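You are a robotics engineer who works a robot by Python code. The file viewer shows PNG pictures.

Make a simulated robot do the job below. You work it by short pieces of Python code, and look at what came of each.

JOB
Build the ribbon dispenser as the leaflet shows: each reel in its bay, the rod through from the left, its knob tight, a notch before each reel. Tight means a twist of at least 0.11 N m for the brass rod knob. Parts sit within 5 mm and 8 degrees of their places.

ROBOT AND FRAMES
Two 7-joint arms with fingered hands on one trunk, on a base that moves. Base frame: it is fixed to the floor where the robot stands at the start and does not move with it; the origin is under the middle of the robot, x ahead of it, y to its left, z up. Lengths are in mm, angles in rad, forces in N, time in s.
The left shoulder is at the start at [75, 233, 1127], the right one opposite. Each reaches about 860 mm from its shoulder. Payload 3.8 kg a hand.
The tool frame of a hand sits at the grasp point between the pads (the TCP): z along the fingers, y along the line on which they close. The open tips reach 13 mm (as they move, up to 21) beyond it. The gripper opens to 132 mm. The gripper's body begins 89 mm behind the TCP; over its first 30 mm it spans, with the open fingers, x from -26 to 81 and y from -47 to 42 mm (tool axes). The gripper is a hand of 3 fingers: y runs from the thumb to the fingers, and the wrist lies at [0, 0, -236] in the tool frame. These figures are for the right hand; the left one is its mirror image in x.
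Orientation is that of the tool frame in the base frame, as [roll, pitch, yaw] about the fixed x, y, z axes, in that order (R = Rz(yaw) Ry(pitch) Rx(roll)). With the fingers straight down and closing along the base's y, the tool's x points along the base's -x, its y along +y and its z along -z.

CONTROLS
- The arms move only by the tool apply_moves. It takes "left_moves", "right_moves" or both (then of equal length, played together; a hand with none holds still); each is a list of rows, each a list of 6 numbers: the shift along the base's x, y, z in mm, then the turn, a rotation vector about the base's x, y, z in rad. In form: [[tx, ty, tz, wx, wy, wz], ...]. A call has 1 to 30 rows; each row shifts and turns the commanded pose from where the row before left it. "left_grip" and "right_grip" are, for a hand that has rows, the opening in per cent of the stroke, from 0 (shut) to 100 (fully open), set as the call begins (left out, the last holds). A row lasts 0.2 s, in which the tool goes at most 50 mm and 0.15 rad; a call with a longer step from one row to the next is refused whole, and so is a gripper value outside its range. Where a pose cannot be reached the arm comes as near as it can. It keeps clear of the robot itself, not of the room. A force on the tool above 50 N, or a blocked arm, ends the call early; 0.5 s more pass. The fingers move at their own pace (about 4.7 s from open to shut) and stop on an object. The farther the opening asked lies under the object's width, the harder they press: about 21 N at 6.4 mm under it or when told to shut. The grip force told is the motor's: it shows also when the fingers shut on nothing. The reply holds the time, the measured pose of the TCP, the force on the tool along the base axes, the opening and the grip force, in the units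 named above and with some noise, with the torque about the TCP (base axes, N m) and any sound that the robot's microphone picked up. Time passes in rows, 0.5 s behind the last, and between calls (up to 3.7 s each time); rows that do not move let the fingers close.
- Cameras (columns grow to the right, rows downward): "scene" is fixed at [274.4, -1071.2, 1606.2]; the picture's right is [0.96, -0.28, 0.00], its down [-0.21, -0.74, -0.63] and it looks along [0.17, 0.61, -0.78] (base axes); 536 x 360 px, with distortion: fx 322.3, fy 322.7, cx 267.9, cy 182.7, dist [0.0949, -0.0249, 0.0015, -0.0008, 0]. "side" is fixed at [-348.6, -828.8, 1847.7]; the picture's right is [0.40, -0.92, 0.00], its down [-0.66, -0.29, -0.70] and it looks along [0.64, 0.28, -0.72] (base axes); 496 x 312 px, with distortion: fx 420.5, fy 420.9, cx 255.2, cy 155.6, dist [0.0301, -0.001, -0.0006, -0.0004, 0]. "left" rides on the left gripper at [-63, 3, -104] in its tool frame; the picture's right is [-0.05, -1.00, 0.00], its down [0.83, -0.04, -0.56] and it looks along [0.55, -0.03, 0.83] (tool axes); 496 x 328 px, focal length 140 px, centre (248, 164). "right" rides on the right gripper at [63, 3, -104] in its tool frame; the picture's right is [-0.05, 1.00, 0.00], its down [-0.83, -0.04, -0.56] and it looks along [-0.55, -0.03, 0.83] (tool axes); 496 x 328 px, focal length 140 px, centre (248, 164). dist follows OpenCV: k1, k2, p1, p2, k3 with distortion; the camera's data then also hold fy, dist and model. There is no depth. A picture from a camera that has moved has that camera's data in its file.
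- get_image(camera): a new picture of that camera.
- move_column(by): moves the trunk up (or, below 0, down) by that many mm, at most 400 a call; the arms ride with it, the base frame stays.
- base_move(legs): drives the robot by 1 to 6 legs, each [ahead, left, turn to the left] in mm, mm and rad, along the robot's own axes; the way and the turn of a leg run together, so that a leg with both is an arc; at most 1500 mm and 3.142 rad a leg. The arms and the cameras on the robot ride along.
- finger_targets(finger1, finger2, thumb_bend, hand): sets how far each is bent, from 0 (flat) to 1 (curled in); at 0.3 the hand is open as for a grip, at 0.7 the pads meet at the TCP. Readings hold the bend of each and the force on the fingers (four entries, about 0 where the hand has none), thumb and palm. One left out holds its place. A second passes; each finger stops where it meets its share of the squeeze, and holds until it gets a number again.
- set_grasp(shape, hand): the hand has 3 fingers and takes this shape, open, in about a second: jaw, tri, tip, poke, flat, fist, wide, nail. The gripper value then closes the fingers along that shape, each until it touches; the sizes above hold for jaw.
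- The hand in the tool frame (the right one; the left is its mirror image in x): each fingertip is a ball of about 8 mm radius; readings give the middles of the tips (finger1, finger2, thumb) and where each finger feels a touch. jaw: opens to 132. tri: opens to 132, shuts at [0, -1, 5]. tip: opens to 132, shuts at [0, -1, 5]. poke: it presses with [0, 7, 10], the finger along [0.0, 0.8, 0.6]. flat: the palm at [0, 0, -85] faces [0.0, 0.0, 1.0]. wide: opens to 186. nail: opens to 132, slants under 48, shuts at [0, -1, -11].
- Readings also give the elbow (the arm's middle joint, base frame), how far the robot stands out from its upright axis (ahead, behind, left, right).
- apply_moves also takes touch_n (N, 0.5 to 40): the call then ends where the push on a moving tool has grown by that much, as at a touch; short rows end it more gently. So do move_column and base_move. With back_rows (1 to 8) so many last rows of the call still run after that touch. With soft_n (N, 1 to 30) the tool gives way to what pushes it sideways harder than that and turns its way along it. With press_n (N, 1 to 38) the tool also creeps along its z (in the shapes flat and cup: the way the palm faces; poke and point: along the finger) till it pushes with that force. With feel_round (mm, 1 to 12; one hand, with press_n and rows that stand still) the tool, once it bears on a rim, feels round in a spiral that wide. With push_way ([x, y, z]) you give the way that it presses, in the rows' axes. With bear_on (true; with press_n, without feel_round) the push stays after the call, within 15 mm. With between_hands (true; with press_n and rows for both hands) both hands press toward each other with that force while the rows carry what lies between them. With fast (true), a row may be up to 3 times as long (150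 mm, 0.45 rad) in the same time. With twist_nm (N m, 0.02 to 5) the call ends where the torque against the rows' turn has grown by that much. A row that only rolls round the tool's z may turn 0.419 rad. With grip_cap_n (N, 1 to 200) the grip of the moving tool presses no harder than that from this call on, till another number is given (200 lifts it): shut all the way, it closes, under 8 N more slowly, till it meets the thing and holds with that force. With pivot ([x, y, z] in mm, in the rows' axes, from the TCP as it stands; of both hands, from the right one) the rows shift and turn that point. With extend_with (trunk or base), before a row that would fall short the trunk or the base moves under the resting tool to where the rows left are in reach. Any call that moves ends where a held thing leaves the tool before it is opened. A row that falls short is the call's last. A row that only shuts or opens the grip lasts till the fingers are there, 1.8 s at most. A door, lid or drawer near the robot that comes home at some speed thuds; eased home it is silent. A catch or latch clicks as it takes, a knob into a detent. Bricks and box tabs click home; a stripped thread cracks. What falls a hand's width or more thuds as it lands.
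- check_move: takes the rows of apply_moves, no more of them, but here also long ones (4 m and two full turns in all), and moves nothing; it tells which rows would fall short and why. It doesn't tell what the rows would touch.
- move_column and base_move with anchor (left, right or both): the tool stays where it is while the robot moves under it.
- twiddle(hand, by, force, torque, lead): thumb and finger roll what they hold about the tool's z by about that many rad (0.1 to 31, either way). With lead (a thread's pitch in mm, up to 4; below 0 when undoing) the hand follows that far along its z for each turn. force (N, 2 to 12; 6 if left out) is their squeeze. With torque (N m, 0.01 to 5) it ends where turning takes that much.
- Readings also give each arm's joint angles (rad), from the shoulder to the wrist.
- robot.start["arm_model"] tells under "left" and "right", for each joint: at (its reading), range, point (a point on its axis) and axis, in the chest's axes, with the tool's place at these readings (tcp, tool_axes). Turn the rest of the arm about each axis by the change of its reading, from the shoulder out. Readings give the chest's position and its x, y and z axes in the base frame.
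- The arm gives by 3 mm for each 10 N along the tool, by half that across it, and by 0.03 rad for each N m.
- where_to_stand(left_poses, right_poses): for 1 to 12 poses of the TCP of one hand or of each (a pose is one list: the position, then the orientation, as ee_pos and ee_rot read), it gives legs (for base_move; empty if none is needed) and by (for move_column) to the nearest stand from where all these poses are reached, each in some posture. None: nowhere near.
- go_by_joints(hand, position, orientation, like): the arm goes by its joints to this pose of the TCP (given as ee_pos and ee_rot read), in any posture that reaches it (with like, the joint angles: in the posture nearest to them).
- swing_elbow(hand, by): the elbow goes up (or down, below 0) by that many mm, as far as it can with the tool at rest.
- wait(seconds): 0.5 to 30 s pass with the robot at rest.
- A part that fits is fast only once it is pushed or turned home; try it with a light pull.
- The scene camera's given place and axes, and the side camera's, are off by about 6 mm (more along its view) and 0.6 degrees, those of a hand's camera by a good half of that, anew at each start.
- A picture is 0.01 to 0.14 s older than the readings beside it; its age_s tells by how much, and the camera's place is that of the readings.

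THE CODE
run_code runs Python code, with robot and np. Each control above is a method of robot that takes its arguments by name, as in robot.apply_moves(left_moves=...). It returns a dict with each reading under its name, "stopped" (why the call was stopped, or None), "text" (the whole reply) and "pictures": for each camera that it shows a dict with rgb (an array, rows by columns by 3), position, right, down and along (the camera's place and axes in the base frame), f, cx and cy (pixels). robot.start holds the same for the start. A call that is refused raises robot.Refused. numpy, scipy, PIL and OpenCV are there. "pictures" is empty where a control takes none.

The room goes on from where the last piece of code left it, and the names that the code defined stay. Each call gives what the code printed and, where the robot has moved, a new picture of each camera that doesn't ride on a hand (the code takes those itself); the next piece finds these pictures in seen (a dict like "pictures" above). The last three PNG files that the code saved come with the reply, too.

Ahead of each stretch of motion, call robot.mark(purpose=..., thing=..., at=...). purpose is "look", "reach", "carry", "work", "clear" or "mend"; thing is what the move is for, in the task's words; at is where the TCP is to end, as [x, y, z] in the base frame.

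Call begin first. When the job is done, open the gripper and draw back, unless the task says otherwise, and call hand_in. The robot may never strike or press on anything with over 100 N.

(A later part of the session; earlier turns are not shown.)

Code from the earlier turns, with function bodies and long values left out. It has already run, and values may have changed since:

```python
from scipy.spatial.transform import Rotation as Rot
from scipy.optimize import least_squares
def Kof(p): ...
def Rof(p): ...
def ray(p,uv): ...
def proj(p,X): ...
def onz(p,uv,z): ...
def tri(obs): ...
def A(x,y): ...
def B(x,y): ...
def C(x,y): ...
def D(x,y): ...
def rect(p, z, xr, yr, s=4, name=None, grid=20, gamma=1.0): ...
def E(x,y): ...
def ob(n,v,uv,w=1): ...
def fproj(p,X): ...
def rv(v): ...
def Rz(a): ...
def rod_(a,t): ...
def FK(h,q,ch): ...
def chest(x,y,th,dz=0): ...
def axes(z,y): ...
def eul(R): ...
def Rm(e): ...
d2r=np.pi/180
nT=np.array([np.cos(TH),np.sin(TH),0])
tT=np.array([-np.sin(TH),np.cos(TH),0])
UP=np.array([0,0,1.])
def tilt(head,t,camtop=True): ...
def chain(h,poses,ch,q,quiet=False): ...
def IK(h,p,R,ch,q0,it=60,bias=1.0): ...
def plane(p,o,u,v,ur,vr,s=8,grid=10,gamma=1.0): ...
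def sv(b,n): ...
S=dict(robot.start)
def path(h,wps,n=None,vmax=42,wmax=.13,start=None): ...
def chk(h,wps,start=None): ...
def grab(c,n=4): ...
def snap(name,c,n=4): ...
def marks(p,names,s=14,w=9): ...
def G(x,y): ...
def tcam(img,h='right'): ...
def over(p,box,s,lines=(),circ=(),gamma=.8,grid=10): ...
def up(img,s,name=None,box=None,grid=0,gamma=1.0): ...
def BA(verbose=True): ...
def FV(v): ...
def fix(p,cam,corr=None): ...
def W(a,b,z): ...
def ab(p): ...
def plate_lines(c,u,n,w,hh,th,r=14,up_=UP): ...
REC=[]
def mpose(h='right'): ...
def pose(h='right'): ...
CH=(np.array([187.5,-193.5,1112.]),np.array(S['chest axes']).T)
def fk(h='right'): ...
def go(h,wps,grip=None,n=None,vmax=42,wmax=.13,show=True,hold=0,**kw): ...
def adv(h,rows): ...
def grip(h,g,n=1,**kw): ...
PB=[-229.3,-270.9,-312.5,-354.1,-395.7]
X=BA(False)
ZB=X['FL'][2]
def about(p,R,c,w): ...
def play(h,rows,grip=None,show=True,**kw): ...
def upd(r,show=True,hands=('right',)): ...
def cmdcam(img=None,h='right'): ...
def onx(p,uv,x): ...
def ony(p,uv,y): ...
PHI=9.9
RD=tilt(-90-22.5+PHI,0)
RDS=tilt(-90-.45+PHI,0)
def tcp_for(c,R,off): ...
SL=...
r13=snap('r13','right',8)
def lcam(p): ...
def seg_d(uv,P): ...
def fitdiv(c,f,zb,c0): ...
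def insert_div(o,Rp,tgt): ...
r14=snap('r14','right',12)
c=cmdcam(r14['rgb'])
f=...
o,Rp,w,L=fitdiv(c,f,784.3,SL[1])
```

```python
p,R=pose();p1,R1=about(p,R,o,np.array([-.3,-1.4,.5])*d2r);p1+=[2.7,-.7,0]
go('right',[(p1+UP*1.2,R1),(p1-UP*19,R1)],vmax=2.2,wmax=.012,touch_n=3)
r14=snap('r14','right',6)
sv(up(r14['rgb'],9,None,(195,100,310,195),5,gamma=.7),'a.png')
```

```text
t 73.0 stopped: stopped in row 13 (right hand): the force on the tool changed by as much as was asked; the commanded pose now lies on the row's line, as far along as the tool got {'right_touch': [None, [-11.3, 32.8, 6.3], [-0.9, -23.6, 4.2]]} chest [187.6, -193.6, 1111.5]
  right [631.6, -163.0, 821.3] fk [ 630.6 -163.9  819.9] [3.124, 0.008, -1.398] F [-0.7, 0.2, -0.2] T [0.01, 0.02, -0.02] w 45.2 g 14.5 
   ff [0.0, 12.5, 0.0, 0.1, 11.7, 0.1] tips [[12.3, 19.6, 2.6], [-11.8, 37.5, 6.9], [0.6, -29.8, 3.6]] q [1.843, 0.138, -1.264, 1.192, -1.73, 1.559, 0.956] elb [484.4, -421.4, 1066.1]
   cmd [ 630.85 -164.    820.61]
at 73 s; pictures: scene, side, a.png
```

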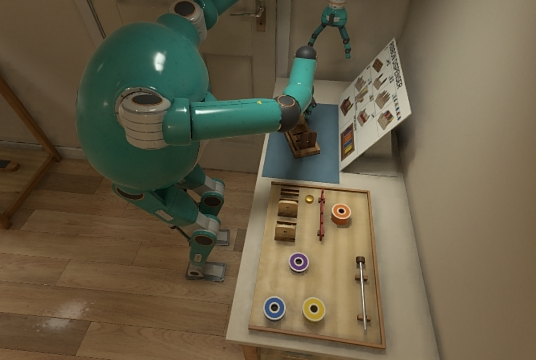

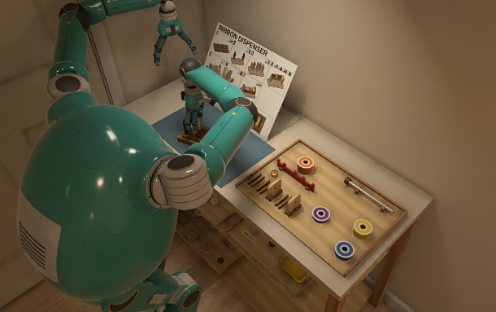

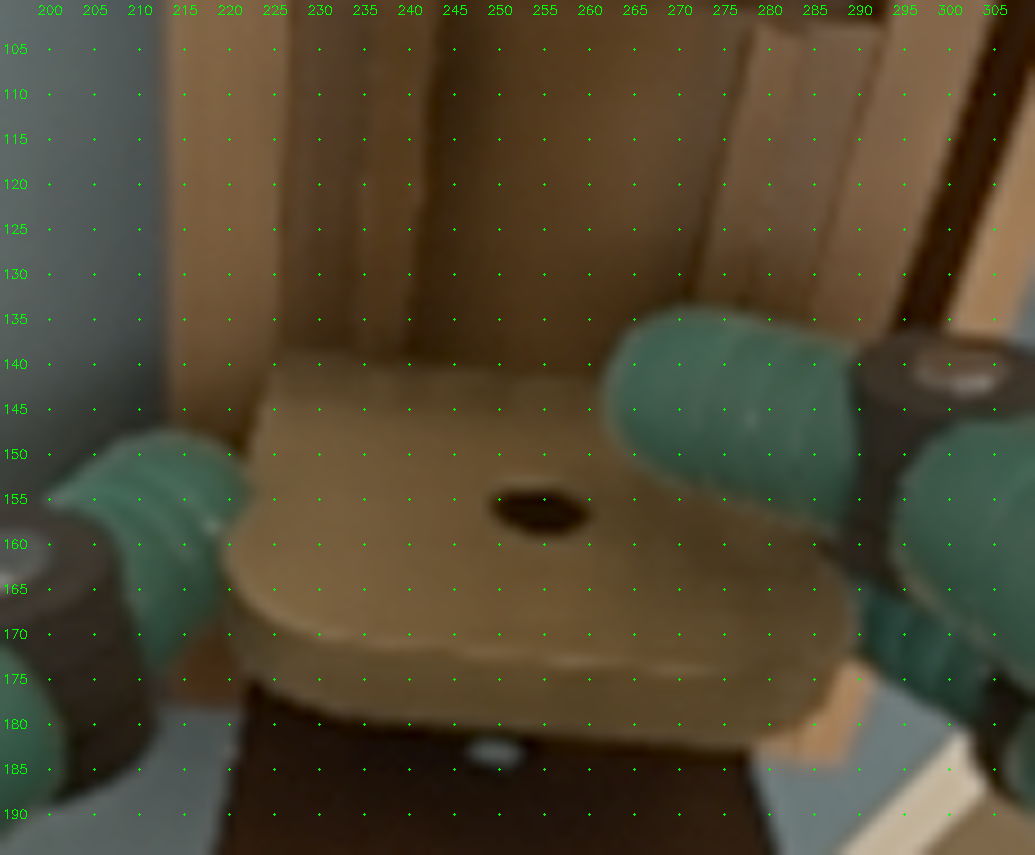

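```python
robot.mark(purpose='clear',thing='first divider',at=[630,-164,880])
grip('right',56,show=False)
p,R=pose()
g=tcp_for(W(116.4,PB[2],815),RD,[-6.5,2.7,5]);print(g)
robot.mark(purpose='reach',thing='second light divider',at=g.tolist())
go('right',[(p+UP*62,RDS),([560,-350,895],tilt(-92,0)),(g+UP*50,RD),(g+UP*25,RD),(g,RD)],vmax=32)
r11=snap('r11','right',4)
c=cmdcam(r11['rgb'])
sv(over(c,(160,90,340,210),7,plate_lines(W(116.4,PB[2],769),nT,tT,57,66,8),gamma=.7),'a.png')
```

```text
[ 474.2 -541.1  820. ]
t 78.6 stopped: None {} chest [187.6, -193.6, 1111.5]
  right [473.1, -541.7, 820.5] fk [ 473.  -541.5  820.2] [-3.141, 0.002, -1.792] F [0.2, 0.1, 0.1] T [0.01, -0.01, 0.0] w 74.0 g 0.1 
   ff [0.1, 0.0, 0.0, 0.1, 0.0, 0.0] tips [[12.1, 45.3, 4.7], [-12.1, 44.6, 5.1], [0.4, -45.8, 4.0]] q [1.325, 1.37, -1.035, 2.192, -1.7, 1.461, 1.066] elb [253.8, -743.8, 1094.2]
   cmd [ 474.2 -541.1  820. ]
at 79 s; pictures: scene, side, a.png
```

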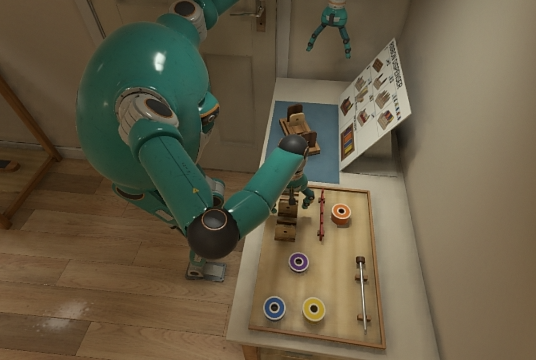

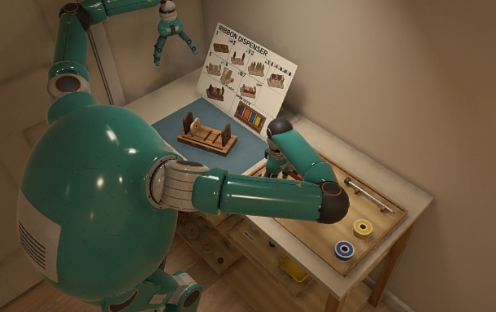

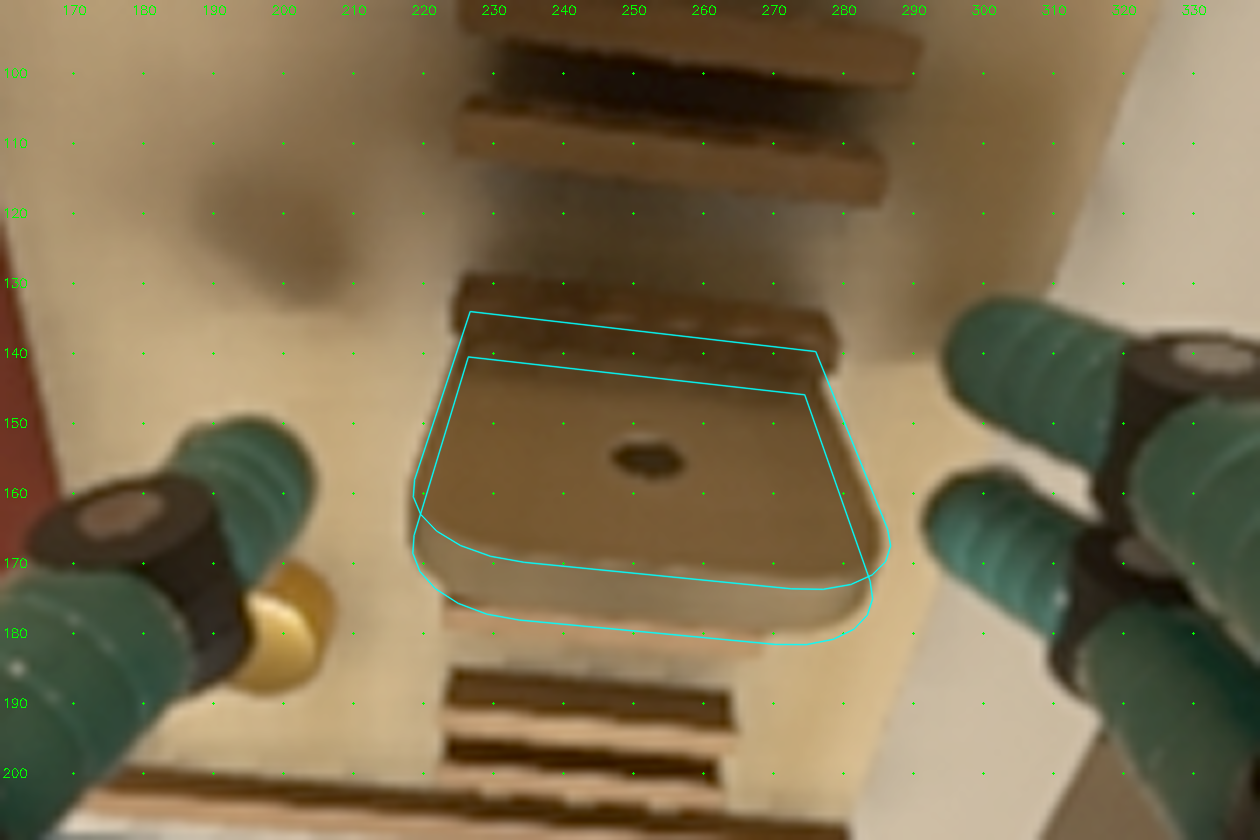

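```python
grip('right',31,n=7)
assert S['right_finger forces'][1]>5
h1=tcp_for(SL[2]+UP*9,RDS,[-5.2,3.5,51]);print(h1)
robot.mark(purpose='carry',thing='second divider to the middle slot',at=(h1-UP*23).tolist())
go('right',[(g+UP*25,RD),(g+UP*60,RD),([545,-420,920],tilt(-95,0)),([620,-250,925],RDS),(h1+UP*45,RDS),(h1,RDS)],vmax=30,hold=1)
r13=snap('r13','right',10);c=cmdcam(r13['rgb'])
sv(up(r13['rgb'],12,None,(195,100,310,195),5,gamma=.7),'a.png')
sv(plane(c,[0,0,ZB],[0,-1,0],[1,0,0],(170,300),(565,675),8,10,.7),'b.png')
```

```text
t 80.8 stopped: None {'left_mean force': [0.02, 0.0, -0.07], 'right_mean force': [0.11, 0.08, 0.39], 'right_touch': [None, [-11.2, 32.9, 6.2], [-1.4, -23.6, 3.2]]} chest [187.6, -193.6, 1111.5]
  right [473.0, -541.6, 820.7] fk [ 473.  -541.1  820.6] [-3.141, 0.002, -1.792] F [-0.8, 0.1, -0.4] T [0.0, 0.04, 0.0] w 44.6 g 12.3 
   ff [0.0, 10.9, 0.0, 0.1, 10.8, 0.0] tips [[12.1, 18.9, 2.8], [-12.4, 38.0, 5.7], [0.0, -30.8, 3.9]] q [1.326, 1.37, -1.035, 2.192, -1.698, 1.461, 1.066] elb [253.8, -741.7, 1094.2]
   cmd [ 474.2 -541.1  820. ]
[ 628.41 -213.85  843.94]
t 84.9 stopped: None {'right_touch': [None, [-10.5, 31.9, 5.7], [-1.1, -24.3, 3.9]]} chest [187.5, -193.6, 1112.0]
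  right [626.9, -212.4, 843.8] fk [ 627.7 -213.1  842.7] [-3.14, -0.003, -1.407] F [0.9, -0.2, 0.2] T [-0.02, 0.01, 0.01] w 45.0 g 13.2 
   ff [0.1, 10.2, 0.0, 0.0, 10.2, 0.0] tips [[12.1, 18.9, 2.8], [-12.4, 38.0, 5.7], [0.0, -30.8, 3.9]] q [1.831, 0.302, -1.241, 1.384, -1.717, 1.593, 0.991] elb [480.1, -473.9, 1075.6]
   cmd [ 628.41 -213.85  843.94]
at 85 s; pictures: scene, side, a.png, b.png
```

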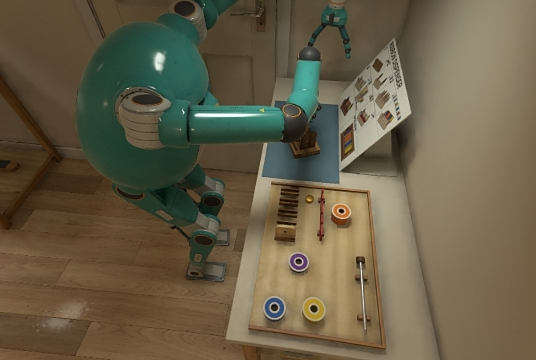

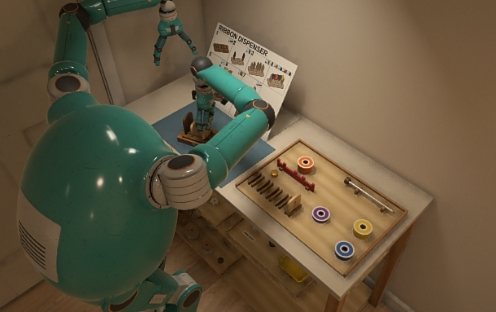

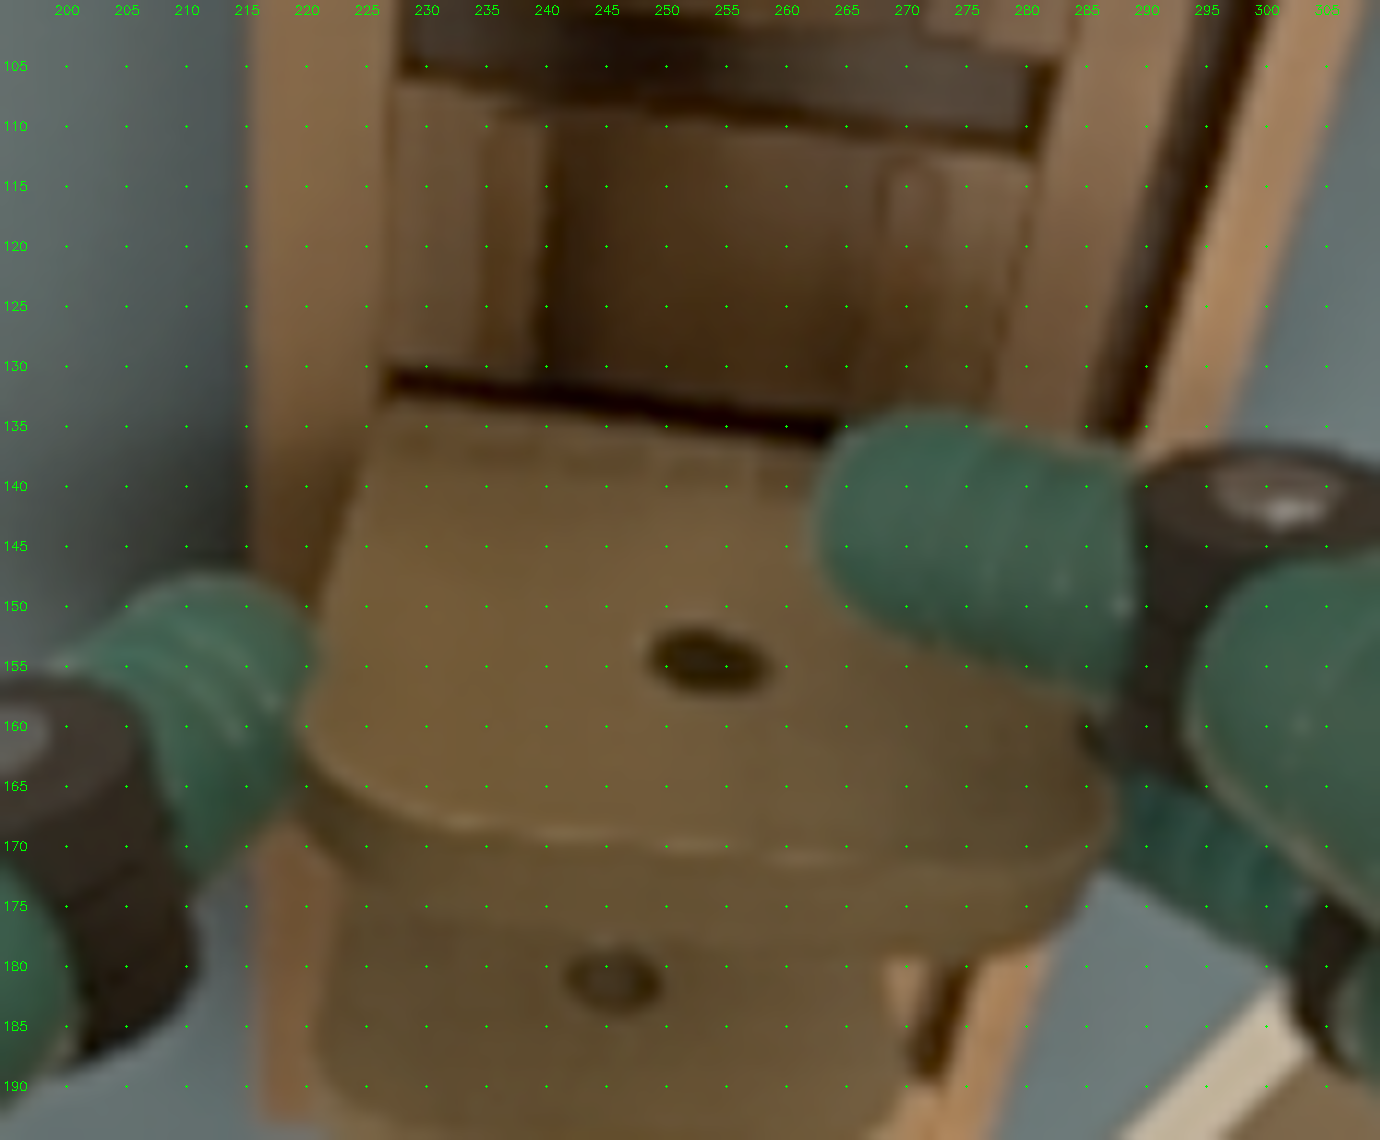

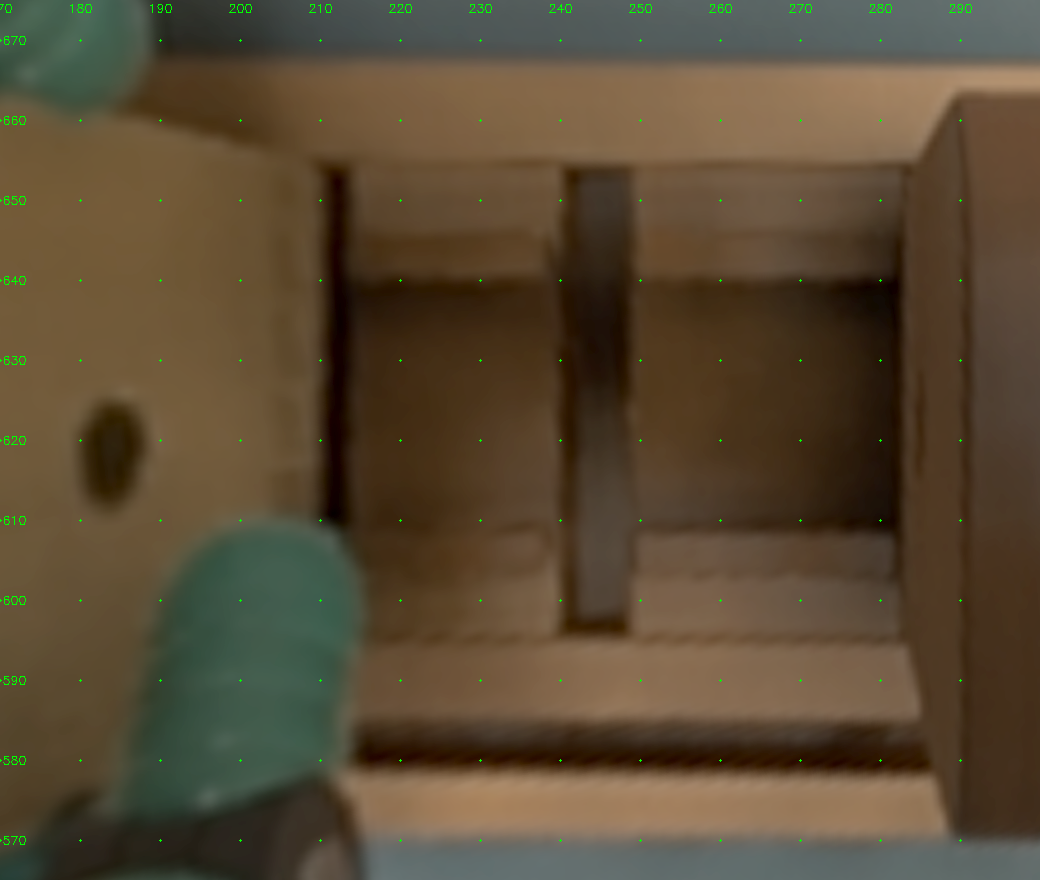

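```python
f=dict(corner=(226.2,132.9),hole=(253.5,154.6),R=[(262,136.6),(244,134.7),(235,168.5),(275,172.2),(221.7,148),(287.6,166.3),(219.4,160)],L=[(272,179.5)])
o,Rp,w,L=fitdiv(c,f,843.6-51.1,SL[2]+UP*9)
assert np.abs(o[:2]-[625.1,-209.4]).max()<2.5
insert_div(o,Rp,[625.3,-209.5])
r14=snap('r14','right',8)
sv(up(r14['rgb'],9,None,(195,100,310,195),5,gamma=.7),'a.png')
```

```text
bottom [ 625.1  -209.59  792.53] rot deg [-0.61 -1.2  -0.2 ] dims [57.31 65.86 42.84] cost 2.4
[ 629.67 -214.33  843.81] rim at 835.2234045351262
t 87.7 stopped: stopped in row 12 (right hand): the force on the tool changed by as much as was asked; the commanded pose now lies on the row's line, as far along as the tool got {'right_touch': [None, [-10.6, 32.9, 4.0], [-0.5, -24.2, 4.7]]} chest [187.4, -193.6, 1111.9]
  right [628.2, -213.5, 822.4] fk [ 629.1 -213.4  820.7] [3.126, 0.012, -1.406] F [0.1, 0.5, -0.3] T [0.0, 0.02, 0.0] w 45.0 g 13.0 
   ff [0.0, 11.0, 0.0, 0.0, 10.9, 0.0] tips [[12.1, 18.9, 2.8], [-12.4, 38.0, 5.7], [0.0, -30.8, 3.9]] q [1.798, 0.288, -1.258, 1.346, -1.726, 1.562, 0.958] elb [479.7, -474.3, 1063.6]
   cmd [ 629.67 -214.33  821.51]
at 88 s; pictures: scene, side, a.png
```

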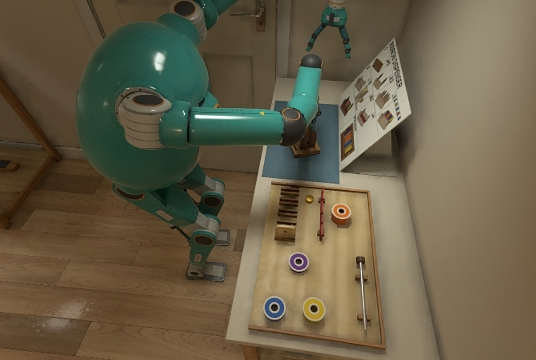

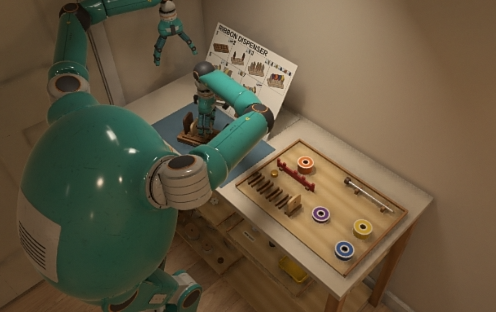

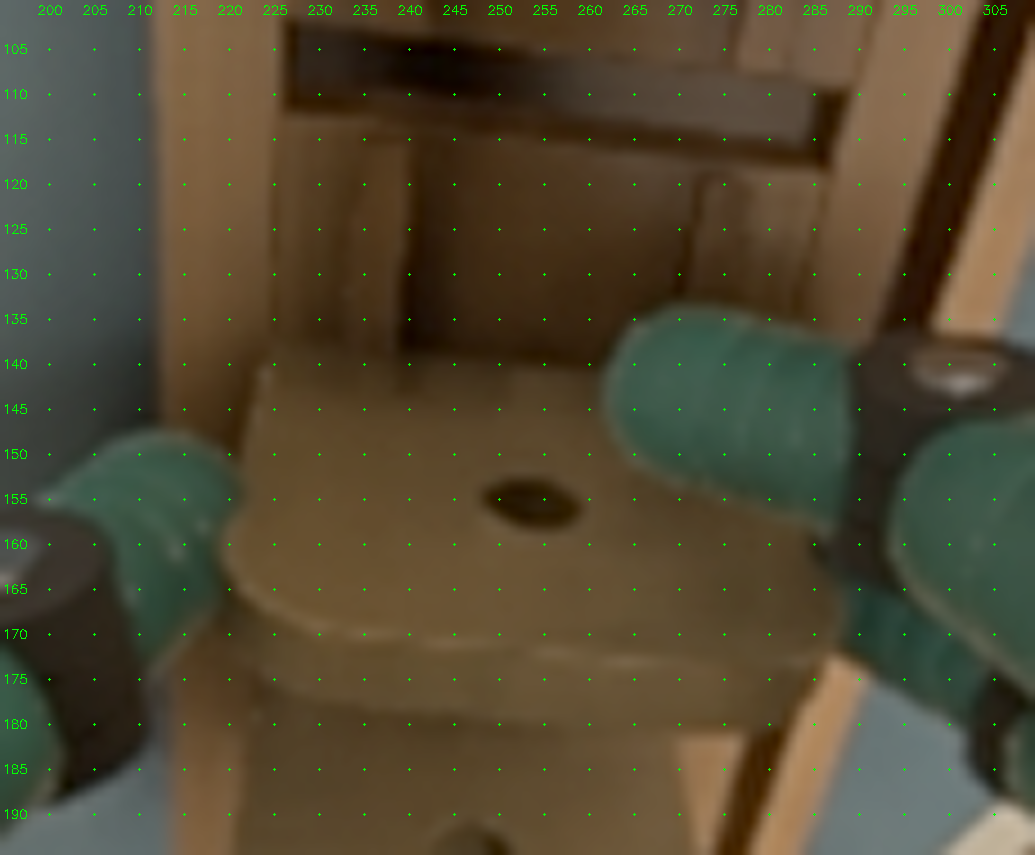

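```python
p,R=pose()
g=tcp_for(W(116.4,PB[4],815),RD,[-6.8,3.2,5]);print(g)
h1=tcp_for(SL[3]+UP*9+[1.2,0,0],RDS,[-5.2,3.5,51])
wp=[(p+UP*62,RDS),([555,-400,895],tilt(-92,0)),(g+UP*50,RD),(g+UP*25,RD),(g,RD)]
def chk(h,wps,start=None):
    p,R=pose(h) if start is None else start;rows=[]
    for w in wps:
        R2=R if w[1] is None else w[1];rows.append(np.r_[np.array(w[0])-p,Rot.from_matrix(R2@R.T).as_rotvec()].tolist());p,R=np.array(w[0],float),R2
    t=robot.check_move(**{h+'_moves':rows})['text'];print(t.split('\n')[0]);return t.startswith('every')
assert chk('right',wp+[(g+UP*60,RD),(h1+UP*80,RDS),(h1,RDS)])
robot.mark(purpose='clear',thing='second divider',at=[630,-214,880])
grip('right',56,show=False)
robot.mark(purpose='reach',thing='third light divider',at=g.tolist())
go('right',wp,vmax=32)
r15=snap('r15','right',6)
c=cmdcam(r15['rgb']);c15=c
sv(over(c,(160,90,340,210),7,plate_lines(W(116.4,PB[4],769),nT,tT,57,66,8),gamma=.7),'a.png')
up(r15['rgb'],3,'b.png',grid=20);
```

```text
[ 442.79 -618.37  820.  ]
every row is in reach
t 93.3 stopped: None {} chest [187.6, -193.5, 1111.6]
  right [443.4, -619.1, 820.2] fk [ 443.6 -619.4  819.4] [3.14, 0.0, -1.79] F [0.5, 0.0, 0.1] T [-0.01, 0.0, -0.04] w 73.6 g 0.0 
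   ff [0.0, 0.0, 0.1, 0.1, 0.0, 0.0] tips [[11.4, 43.8, 4.6], [-12.1, 46.6, 5.0], [-0.6, -46.8, 3.5]] q [1.257, 1.613, -1.065, 2.159, -1.625, 1.309, 0.815] elb [190.9, -755.1, 1136.0]
   cmd [ 442.79 -618.37  820.  ]
at 93 s; pictures: scene, side, a.png, b.png
```

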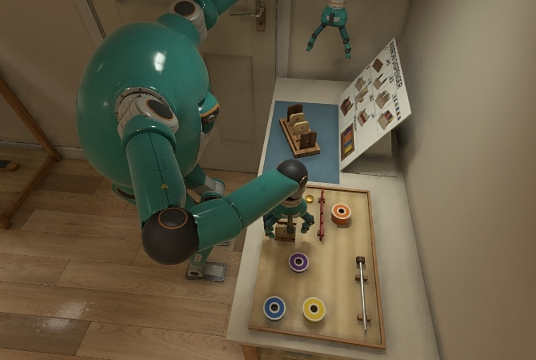

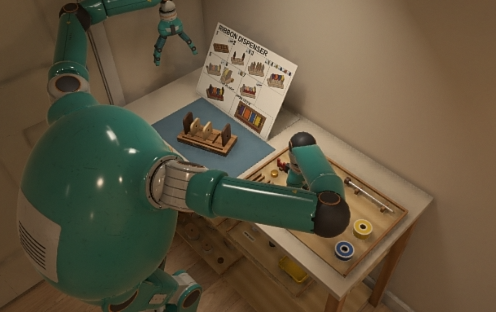

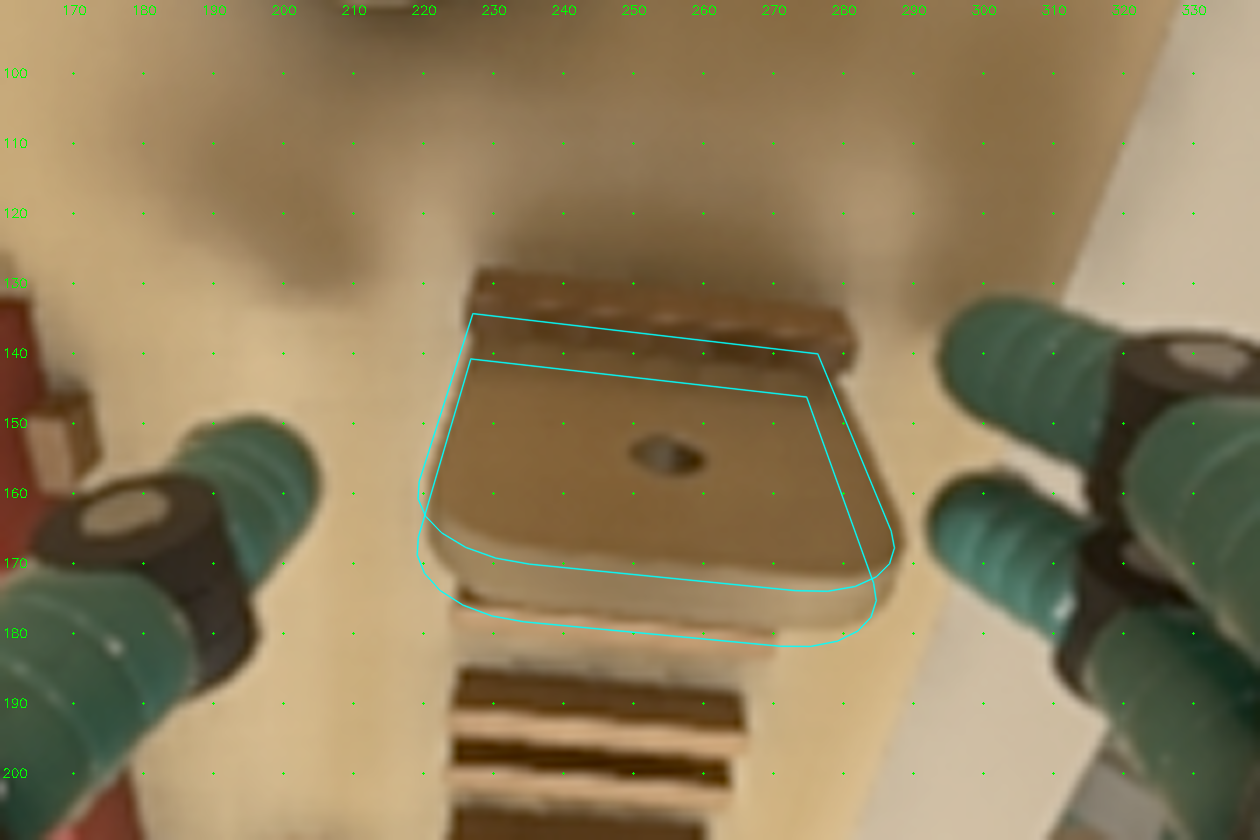

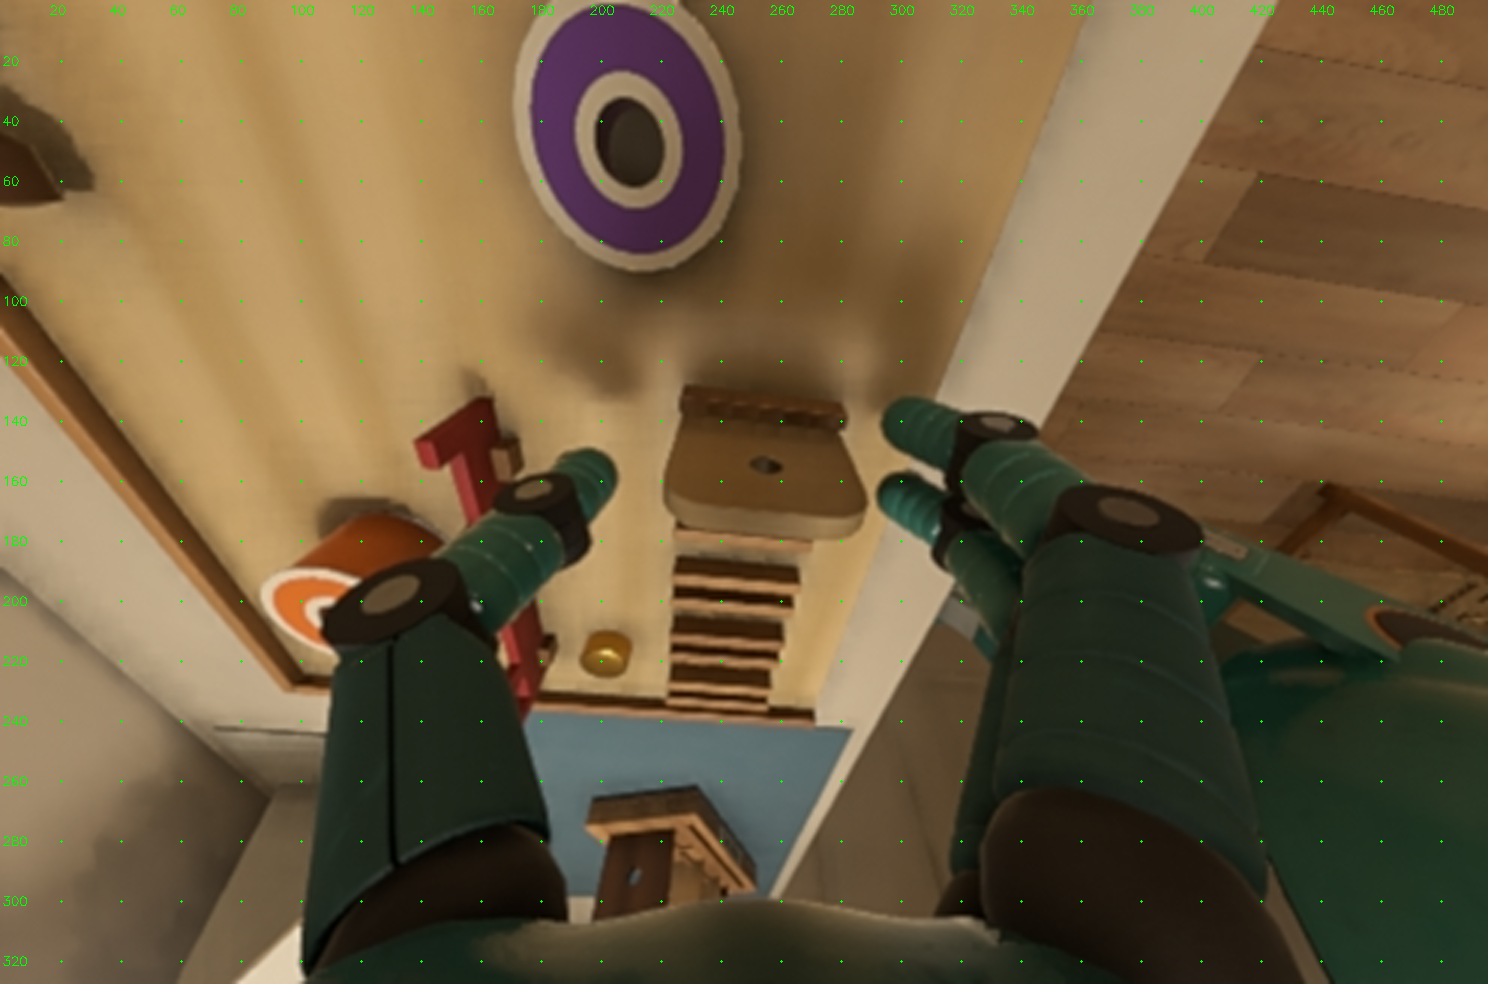

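```python
play('right',[list(-tT*.9)+[0,0,0]]+[[0]*6]*6,31)
assert S['right_finger forces'][1]>5
g=pose()[0]
robot.mark(purpose='carry',thing='third divider to the fourth slot',at=(h1-UP*23).tolist())
go('right',[(g+UP*25,RD),(g+UP*60,RD),([535,-460,920],tilt(-95,0)),([620,-280,925],RDS),(h1+UP*55,RDS),(h1,RDS)],vmax=30,hold=1)
r13=snap('r13','right',10);c=cmdcam(r13['rgb'])
sv(up(r13['rgb'],12,None,(195,100,310,195),5,gamma=.7),'a.png')
sv(plane(c,[0,0,ZB],[0,-1,0],[1,0,0],(200,330),(565,675),8,10,.7),'b.png')
```

```text
t 95.4 stopped: None {'left_mean force': [0.08, 0.19, 0.06], 'right_mean force': [0.44, 0.15, 0.39], 'right_touch': [None, [-11.0, 32.5, 5.5], [-1.4, -25.9, 3.7]]} chest [187.6, -193.6, 1111.6]
  right [441.7, -618.6, 819.9] fk [ 442.4 -619.2  819.8] [3.14, 0.0, -1.79] F [0.0, 0.4, 0.6] T [0.0, -0.01, -0.01] w 44.8 g 12.8 
   ff [0.0, 10.7, 0.0, 0.0, 10.4, 0.1] tips [[12.5, 18.8, 2.8], [-12.1, 38.2, 5.7], [0.1, -30.7, 4.5]] q [1.255, 1.616, -1.063, 2.162, -1.623, 1.309, 0.813] elb [190.2, -753.6, 1138.8]
   cmd [ 442.44 -619.2   820.  ]
t 99.8 stopped: None {'right_touch': [None, [-10.5, 31.7, 5.9], [-1.2, -24.9, 4.2]]} chest [187.9, -193.7, 1111.0]
  right [629.7, -247.6, 845.7] fk [ 629.3 -248.1  845.4] [-3.136, 0.002, -1.406] F [-0.2, 0.3, -0.7] T [0.02, -0.01, -0.02] w 45.0 g 13.3 
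   ff [0.0, 10.8, 0.0, 0.0, 10.7, 0.0] tips [[11.6, 19.9, 3.2], [-12.4, 37.1, 4.8], [0.1, -30.7, 4.5]] q [1.806, 0.398, -1.227, 1.459, -1.716, 1.599, 0.967] elb [473.9, -507.1, 1076.1]
   cmd [ 629.41 -248.95  843.94]
at 100 s; pictures: scene, side, a.png, b.png
```

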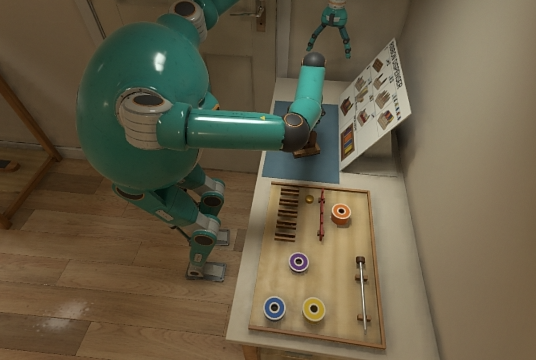

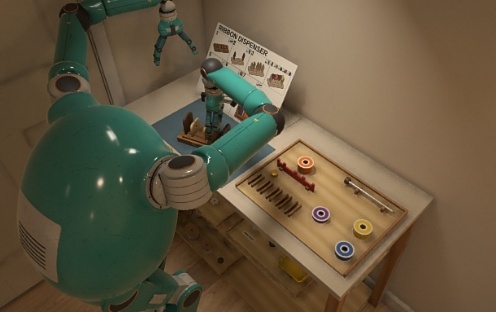

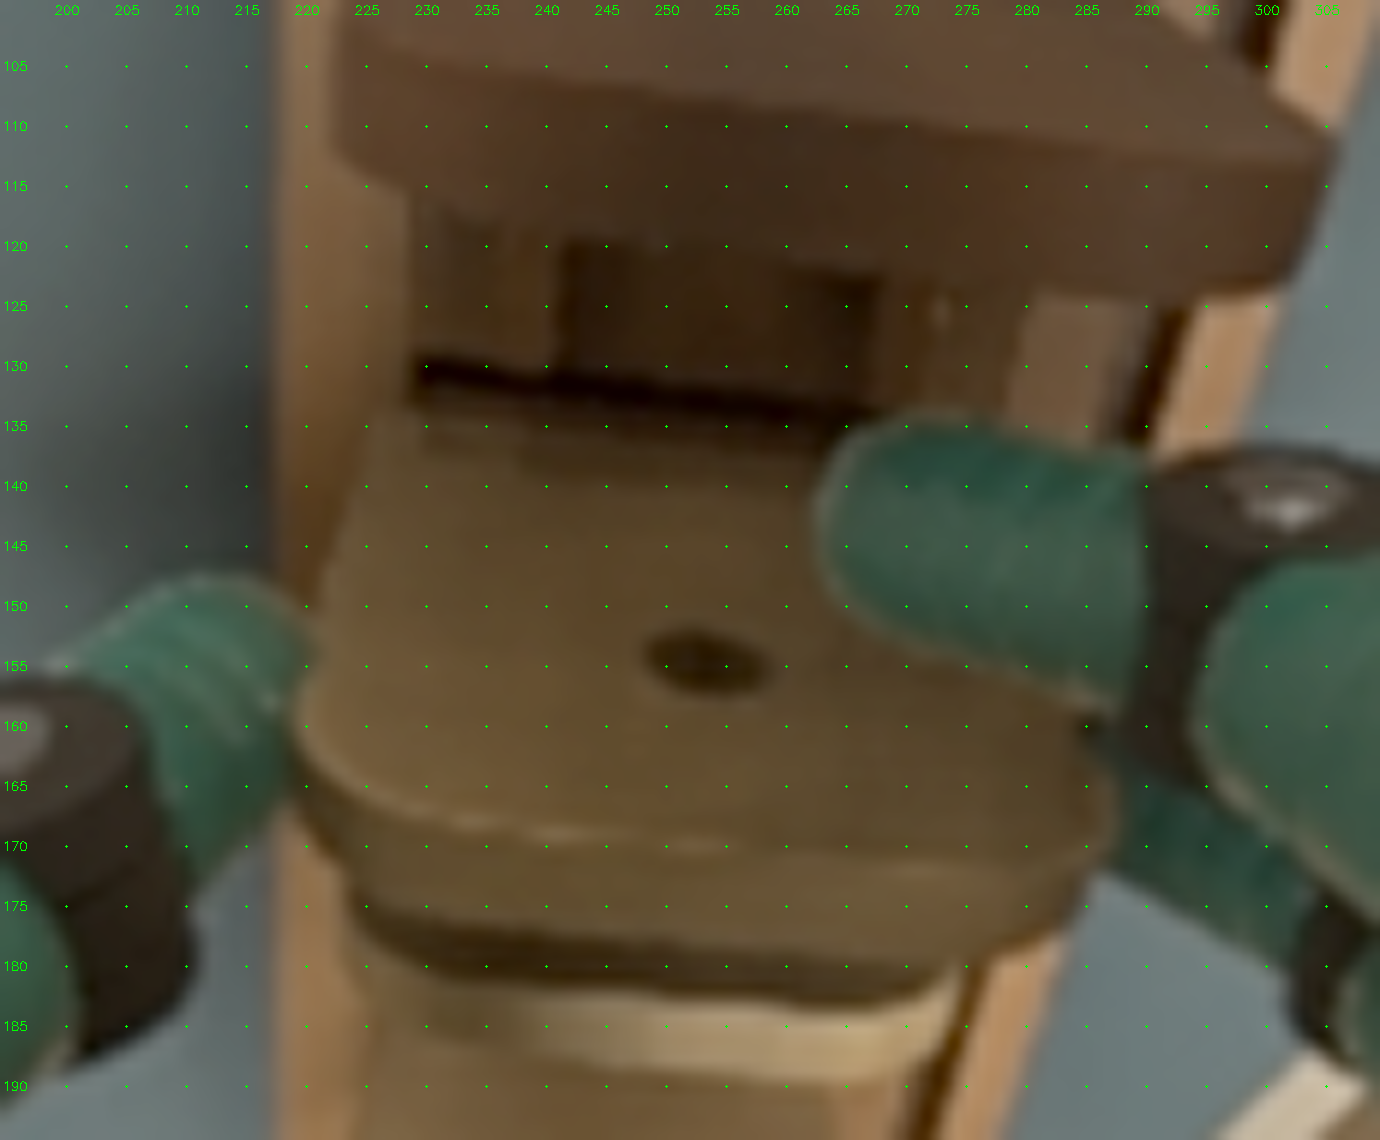

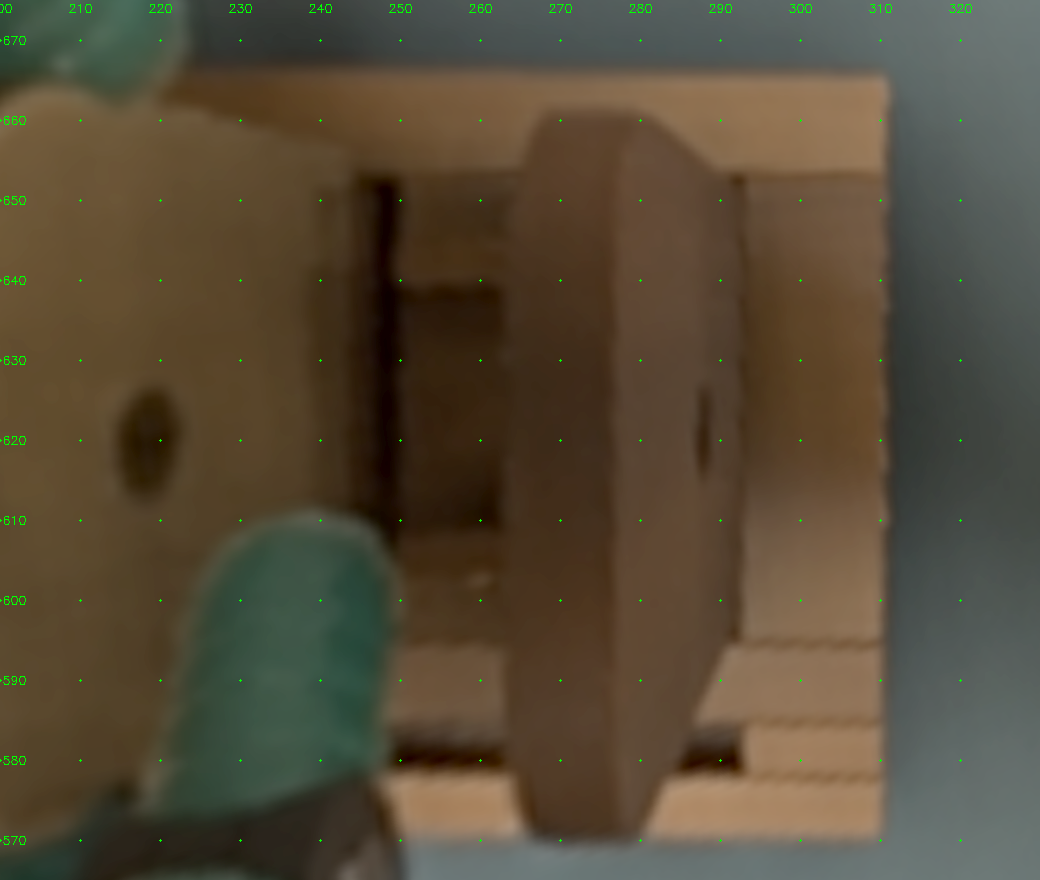

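```python
f=dict(corner=(226.0,133.4),hole=(253.4,154.7),R=[(262,137.2),(244,135.3),(235,168.3),(275,172.0),(221.5,148),(287.6,166.3),(219.1,160)],L=[(235,176.4),(272,179.4)])
o,Rp,w,L=fitdiv(c,f,843.9-50.8,SL[3]+UP*9)
assert np.abs(o[:2]-[624.1,-244.7]).max()<3.5
insert_div(o,Rp,[624.3,-244.8])
r14=snap('r14','right',8)
sv(up(r14['rgb'],9,None,(195,100,310,195),5,gamma=.7),'a.png')
```

```text
bottom [ 626.28 -243.89  793.06] rot deg [ 0.51 -1.19 -0.25] dims [57.48 65.57 42.76] cost 3.6
[ 628.48 -249.41  843.91] rim at 834.7853310800623
t 102.6 stopped: stopped in row 12 (right hand): the force on the tool changed by as much as was asked; the commanded pose now lies on the row's line, as far along as the tool got {'right_touch': [None, [-10.5, 31.6, 4.9], [-1.1, -24.7, 4.3]]} chest [187.1, -193.6, 1111.5]
  right [626.4, -248.6, 822.4] fk [ 627.6 -248.6  822.2] [3.119, 0.0, -1.406] F [1.0, 0.4, 1.9] T [0.0, 0.0, 0.05] w 45.2 g 14.6 
   ff [0.1, 11.1, 0.0, 0.0, 12.1, 0.0] tips [[11.7, 19.3, 3.3], [-12.4, 37.1, 4.8], [0.1, -30.7, 4.5]] q [1.777, 0.377, -1.251, 1.422, -1.726, 1.581, 0.946] elb [472.3, -499.4, 1064.1]
   cmd [ 628.48 -249.41  822.35]
at 103 s; pictures: scene, side, a.png
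```

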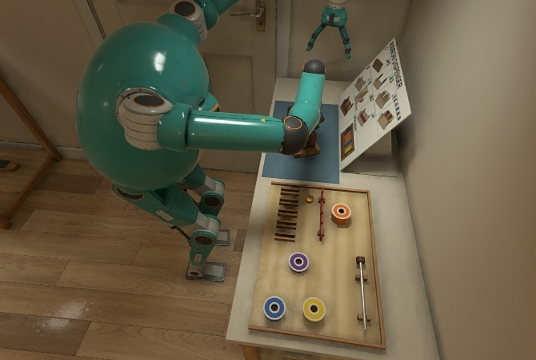

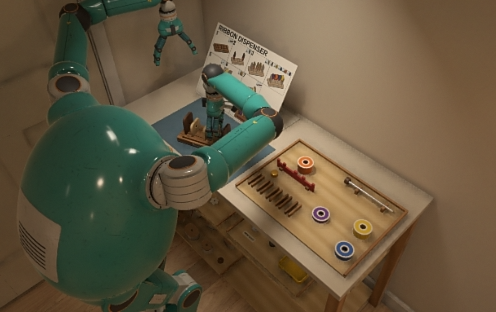

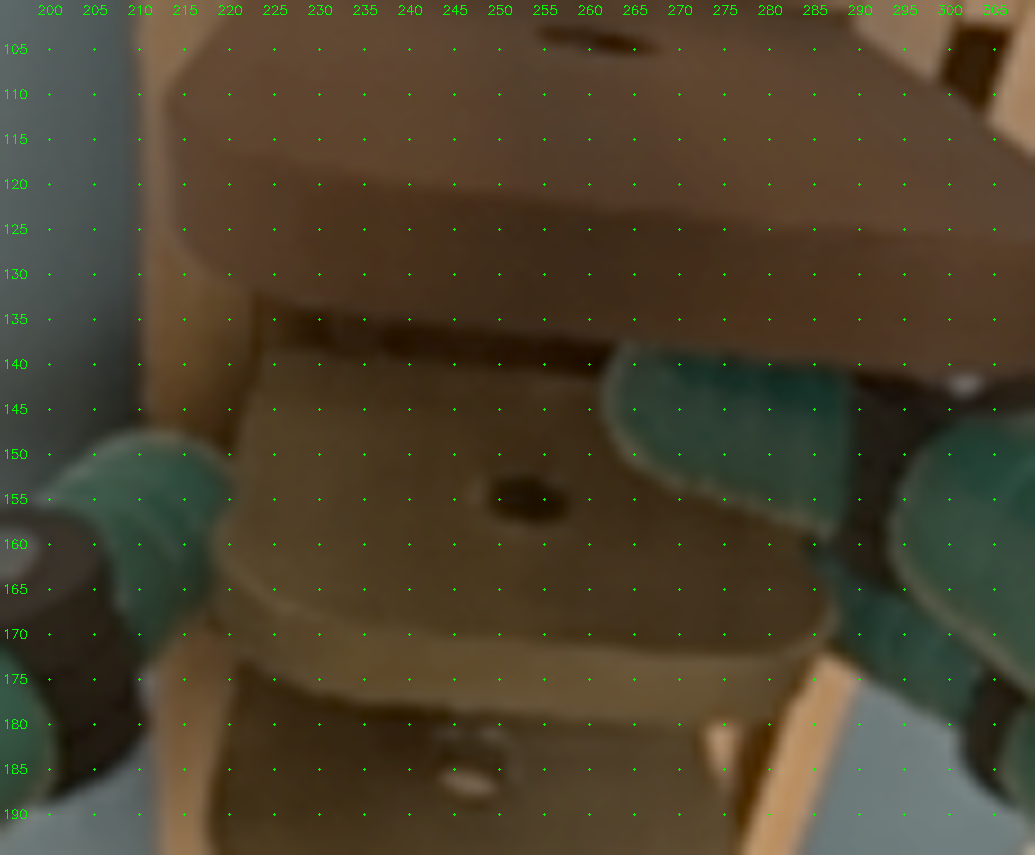

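```python
print(sorted(set((r['right_width'],tuple(r['right_bend'])) for r in REC))[::3])
ims=[]
for v,n in((c15,'purple'),(FV('r3'),'purple'),(FV('r3'),'blue'),(FV('l1'),'orange'),(FV('l1'),'yellow'),(FV('scene'),'yellow')):
    ims.append(plane(v,X[n],[0,-1,0],[1,0,0],(-40,40),(-40,40),6,10,.8))
sv(np.vstack([np.hstack(ims[:3]),np.hstack(ims[3:])]),'a.png')
def RR(head,t): return tilt(head,t)@Rz(-PHI*d2r)
ZF=769.3
YBAY={'purple':-144.3,'orange':-184.1,'blue':-226.9,'yellow':-265.7}
p,R=pose();wp=[(p+UP*60,RDS)]
for n,hd in(('purple',-92),('orange',-26),('blue',-95),('yellow',-85)):
    c_=X[n]*[1,1,0]+UP*max(779,(X[n][2]+ZF)/2);R1=RR(hd,55);R2=RR(-90.4,-35)
    g=tcp_for(c_,R1,[-6,0,5]);q=tcp_for([624.3,YBAY[n],813],R2,[-6,0,5])
    wp+=[(g+UP*90,R1),(g,R1),(g+UP*90,R1),(q+UP*90,R2),(q,R2),(q+UP*70,R2)]
chk('right',wp)
CHn=(CH[0],np.array(S['chest axes']).T)
_=chain('right',[(str(i),w[0],w[1]) for i,w in enumerate(wp) if i%3==2],CHn,np.array(S['right_joint angles']))
```

```text
[(0.0, (0.72, 0.72, 0.7)), (3.3, (0.7, 0.69, 0.69)), (4.1, (0.7, 0.7, 0.68)), (16.7, (0.65, 0.66, 0.65)), (22.1, (0.63, 0.63, 0.63)), (26.4, (0.62, 0.62, 0.62)), (45.0, (0.64, 0.52, 0.56)), (45.3, (0.64, 0.51, 0.57)), (73.0, (0.48, 0.48, 0.48)), (74.0, (0.48, 0.47, 0.48))]
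Traceback (most recent call last):
  File "code48", line 15, in <module>
    chk('right',wp)
    ~~~^^^^^^^^^^^^
  File "code45", line 10, in chk
    t=robot.check_move(**{h+'_moves':rows})['text'];print(t.split('\n')[0]);return t.startswith('every')
      ~~~~~~~~~~~~~~~~^^^^^^^^^^^^^^^^^^^^^
Refused: row 17 goes too far
at 103 s; pictures: scene, side, a.png
```

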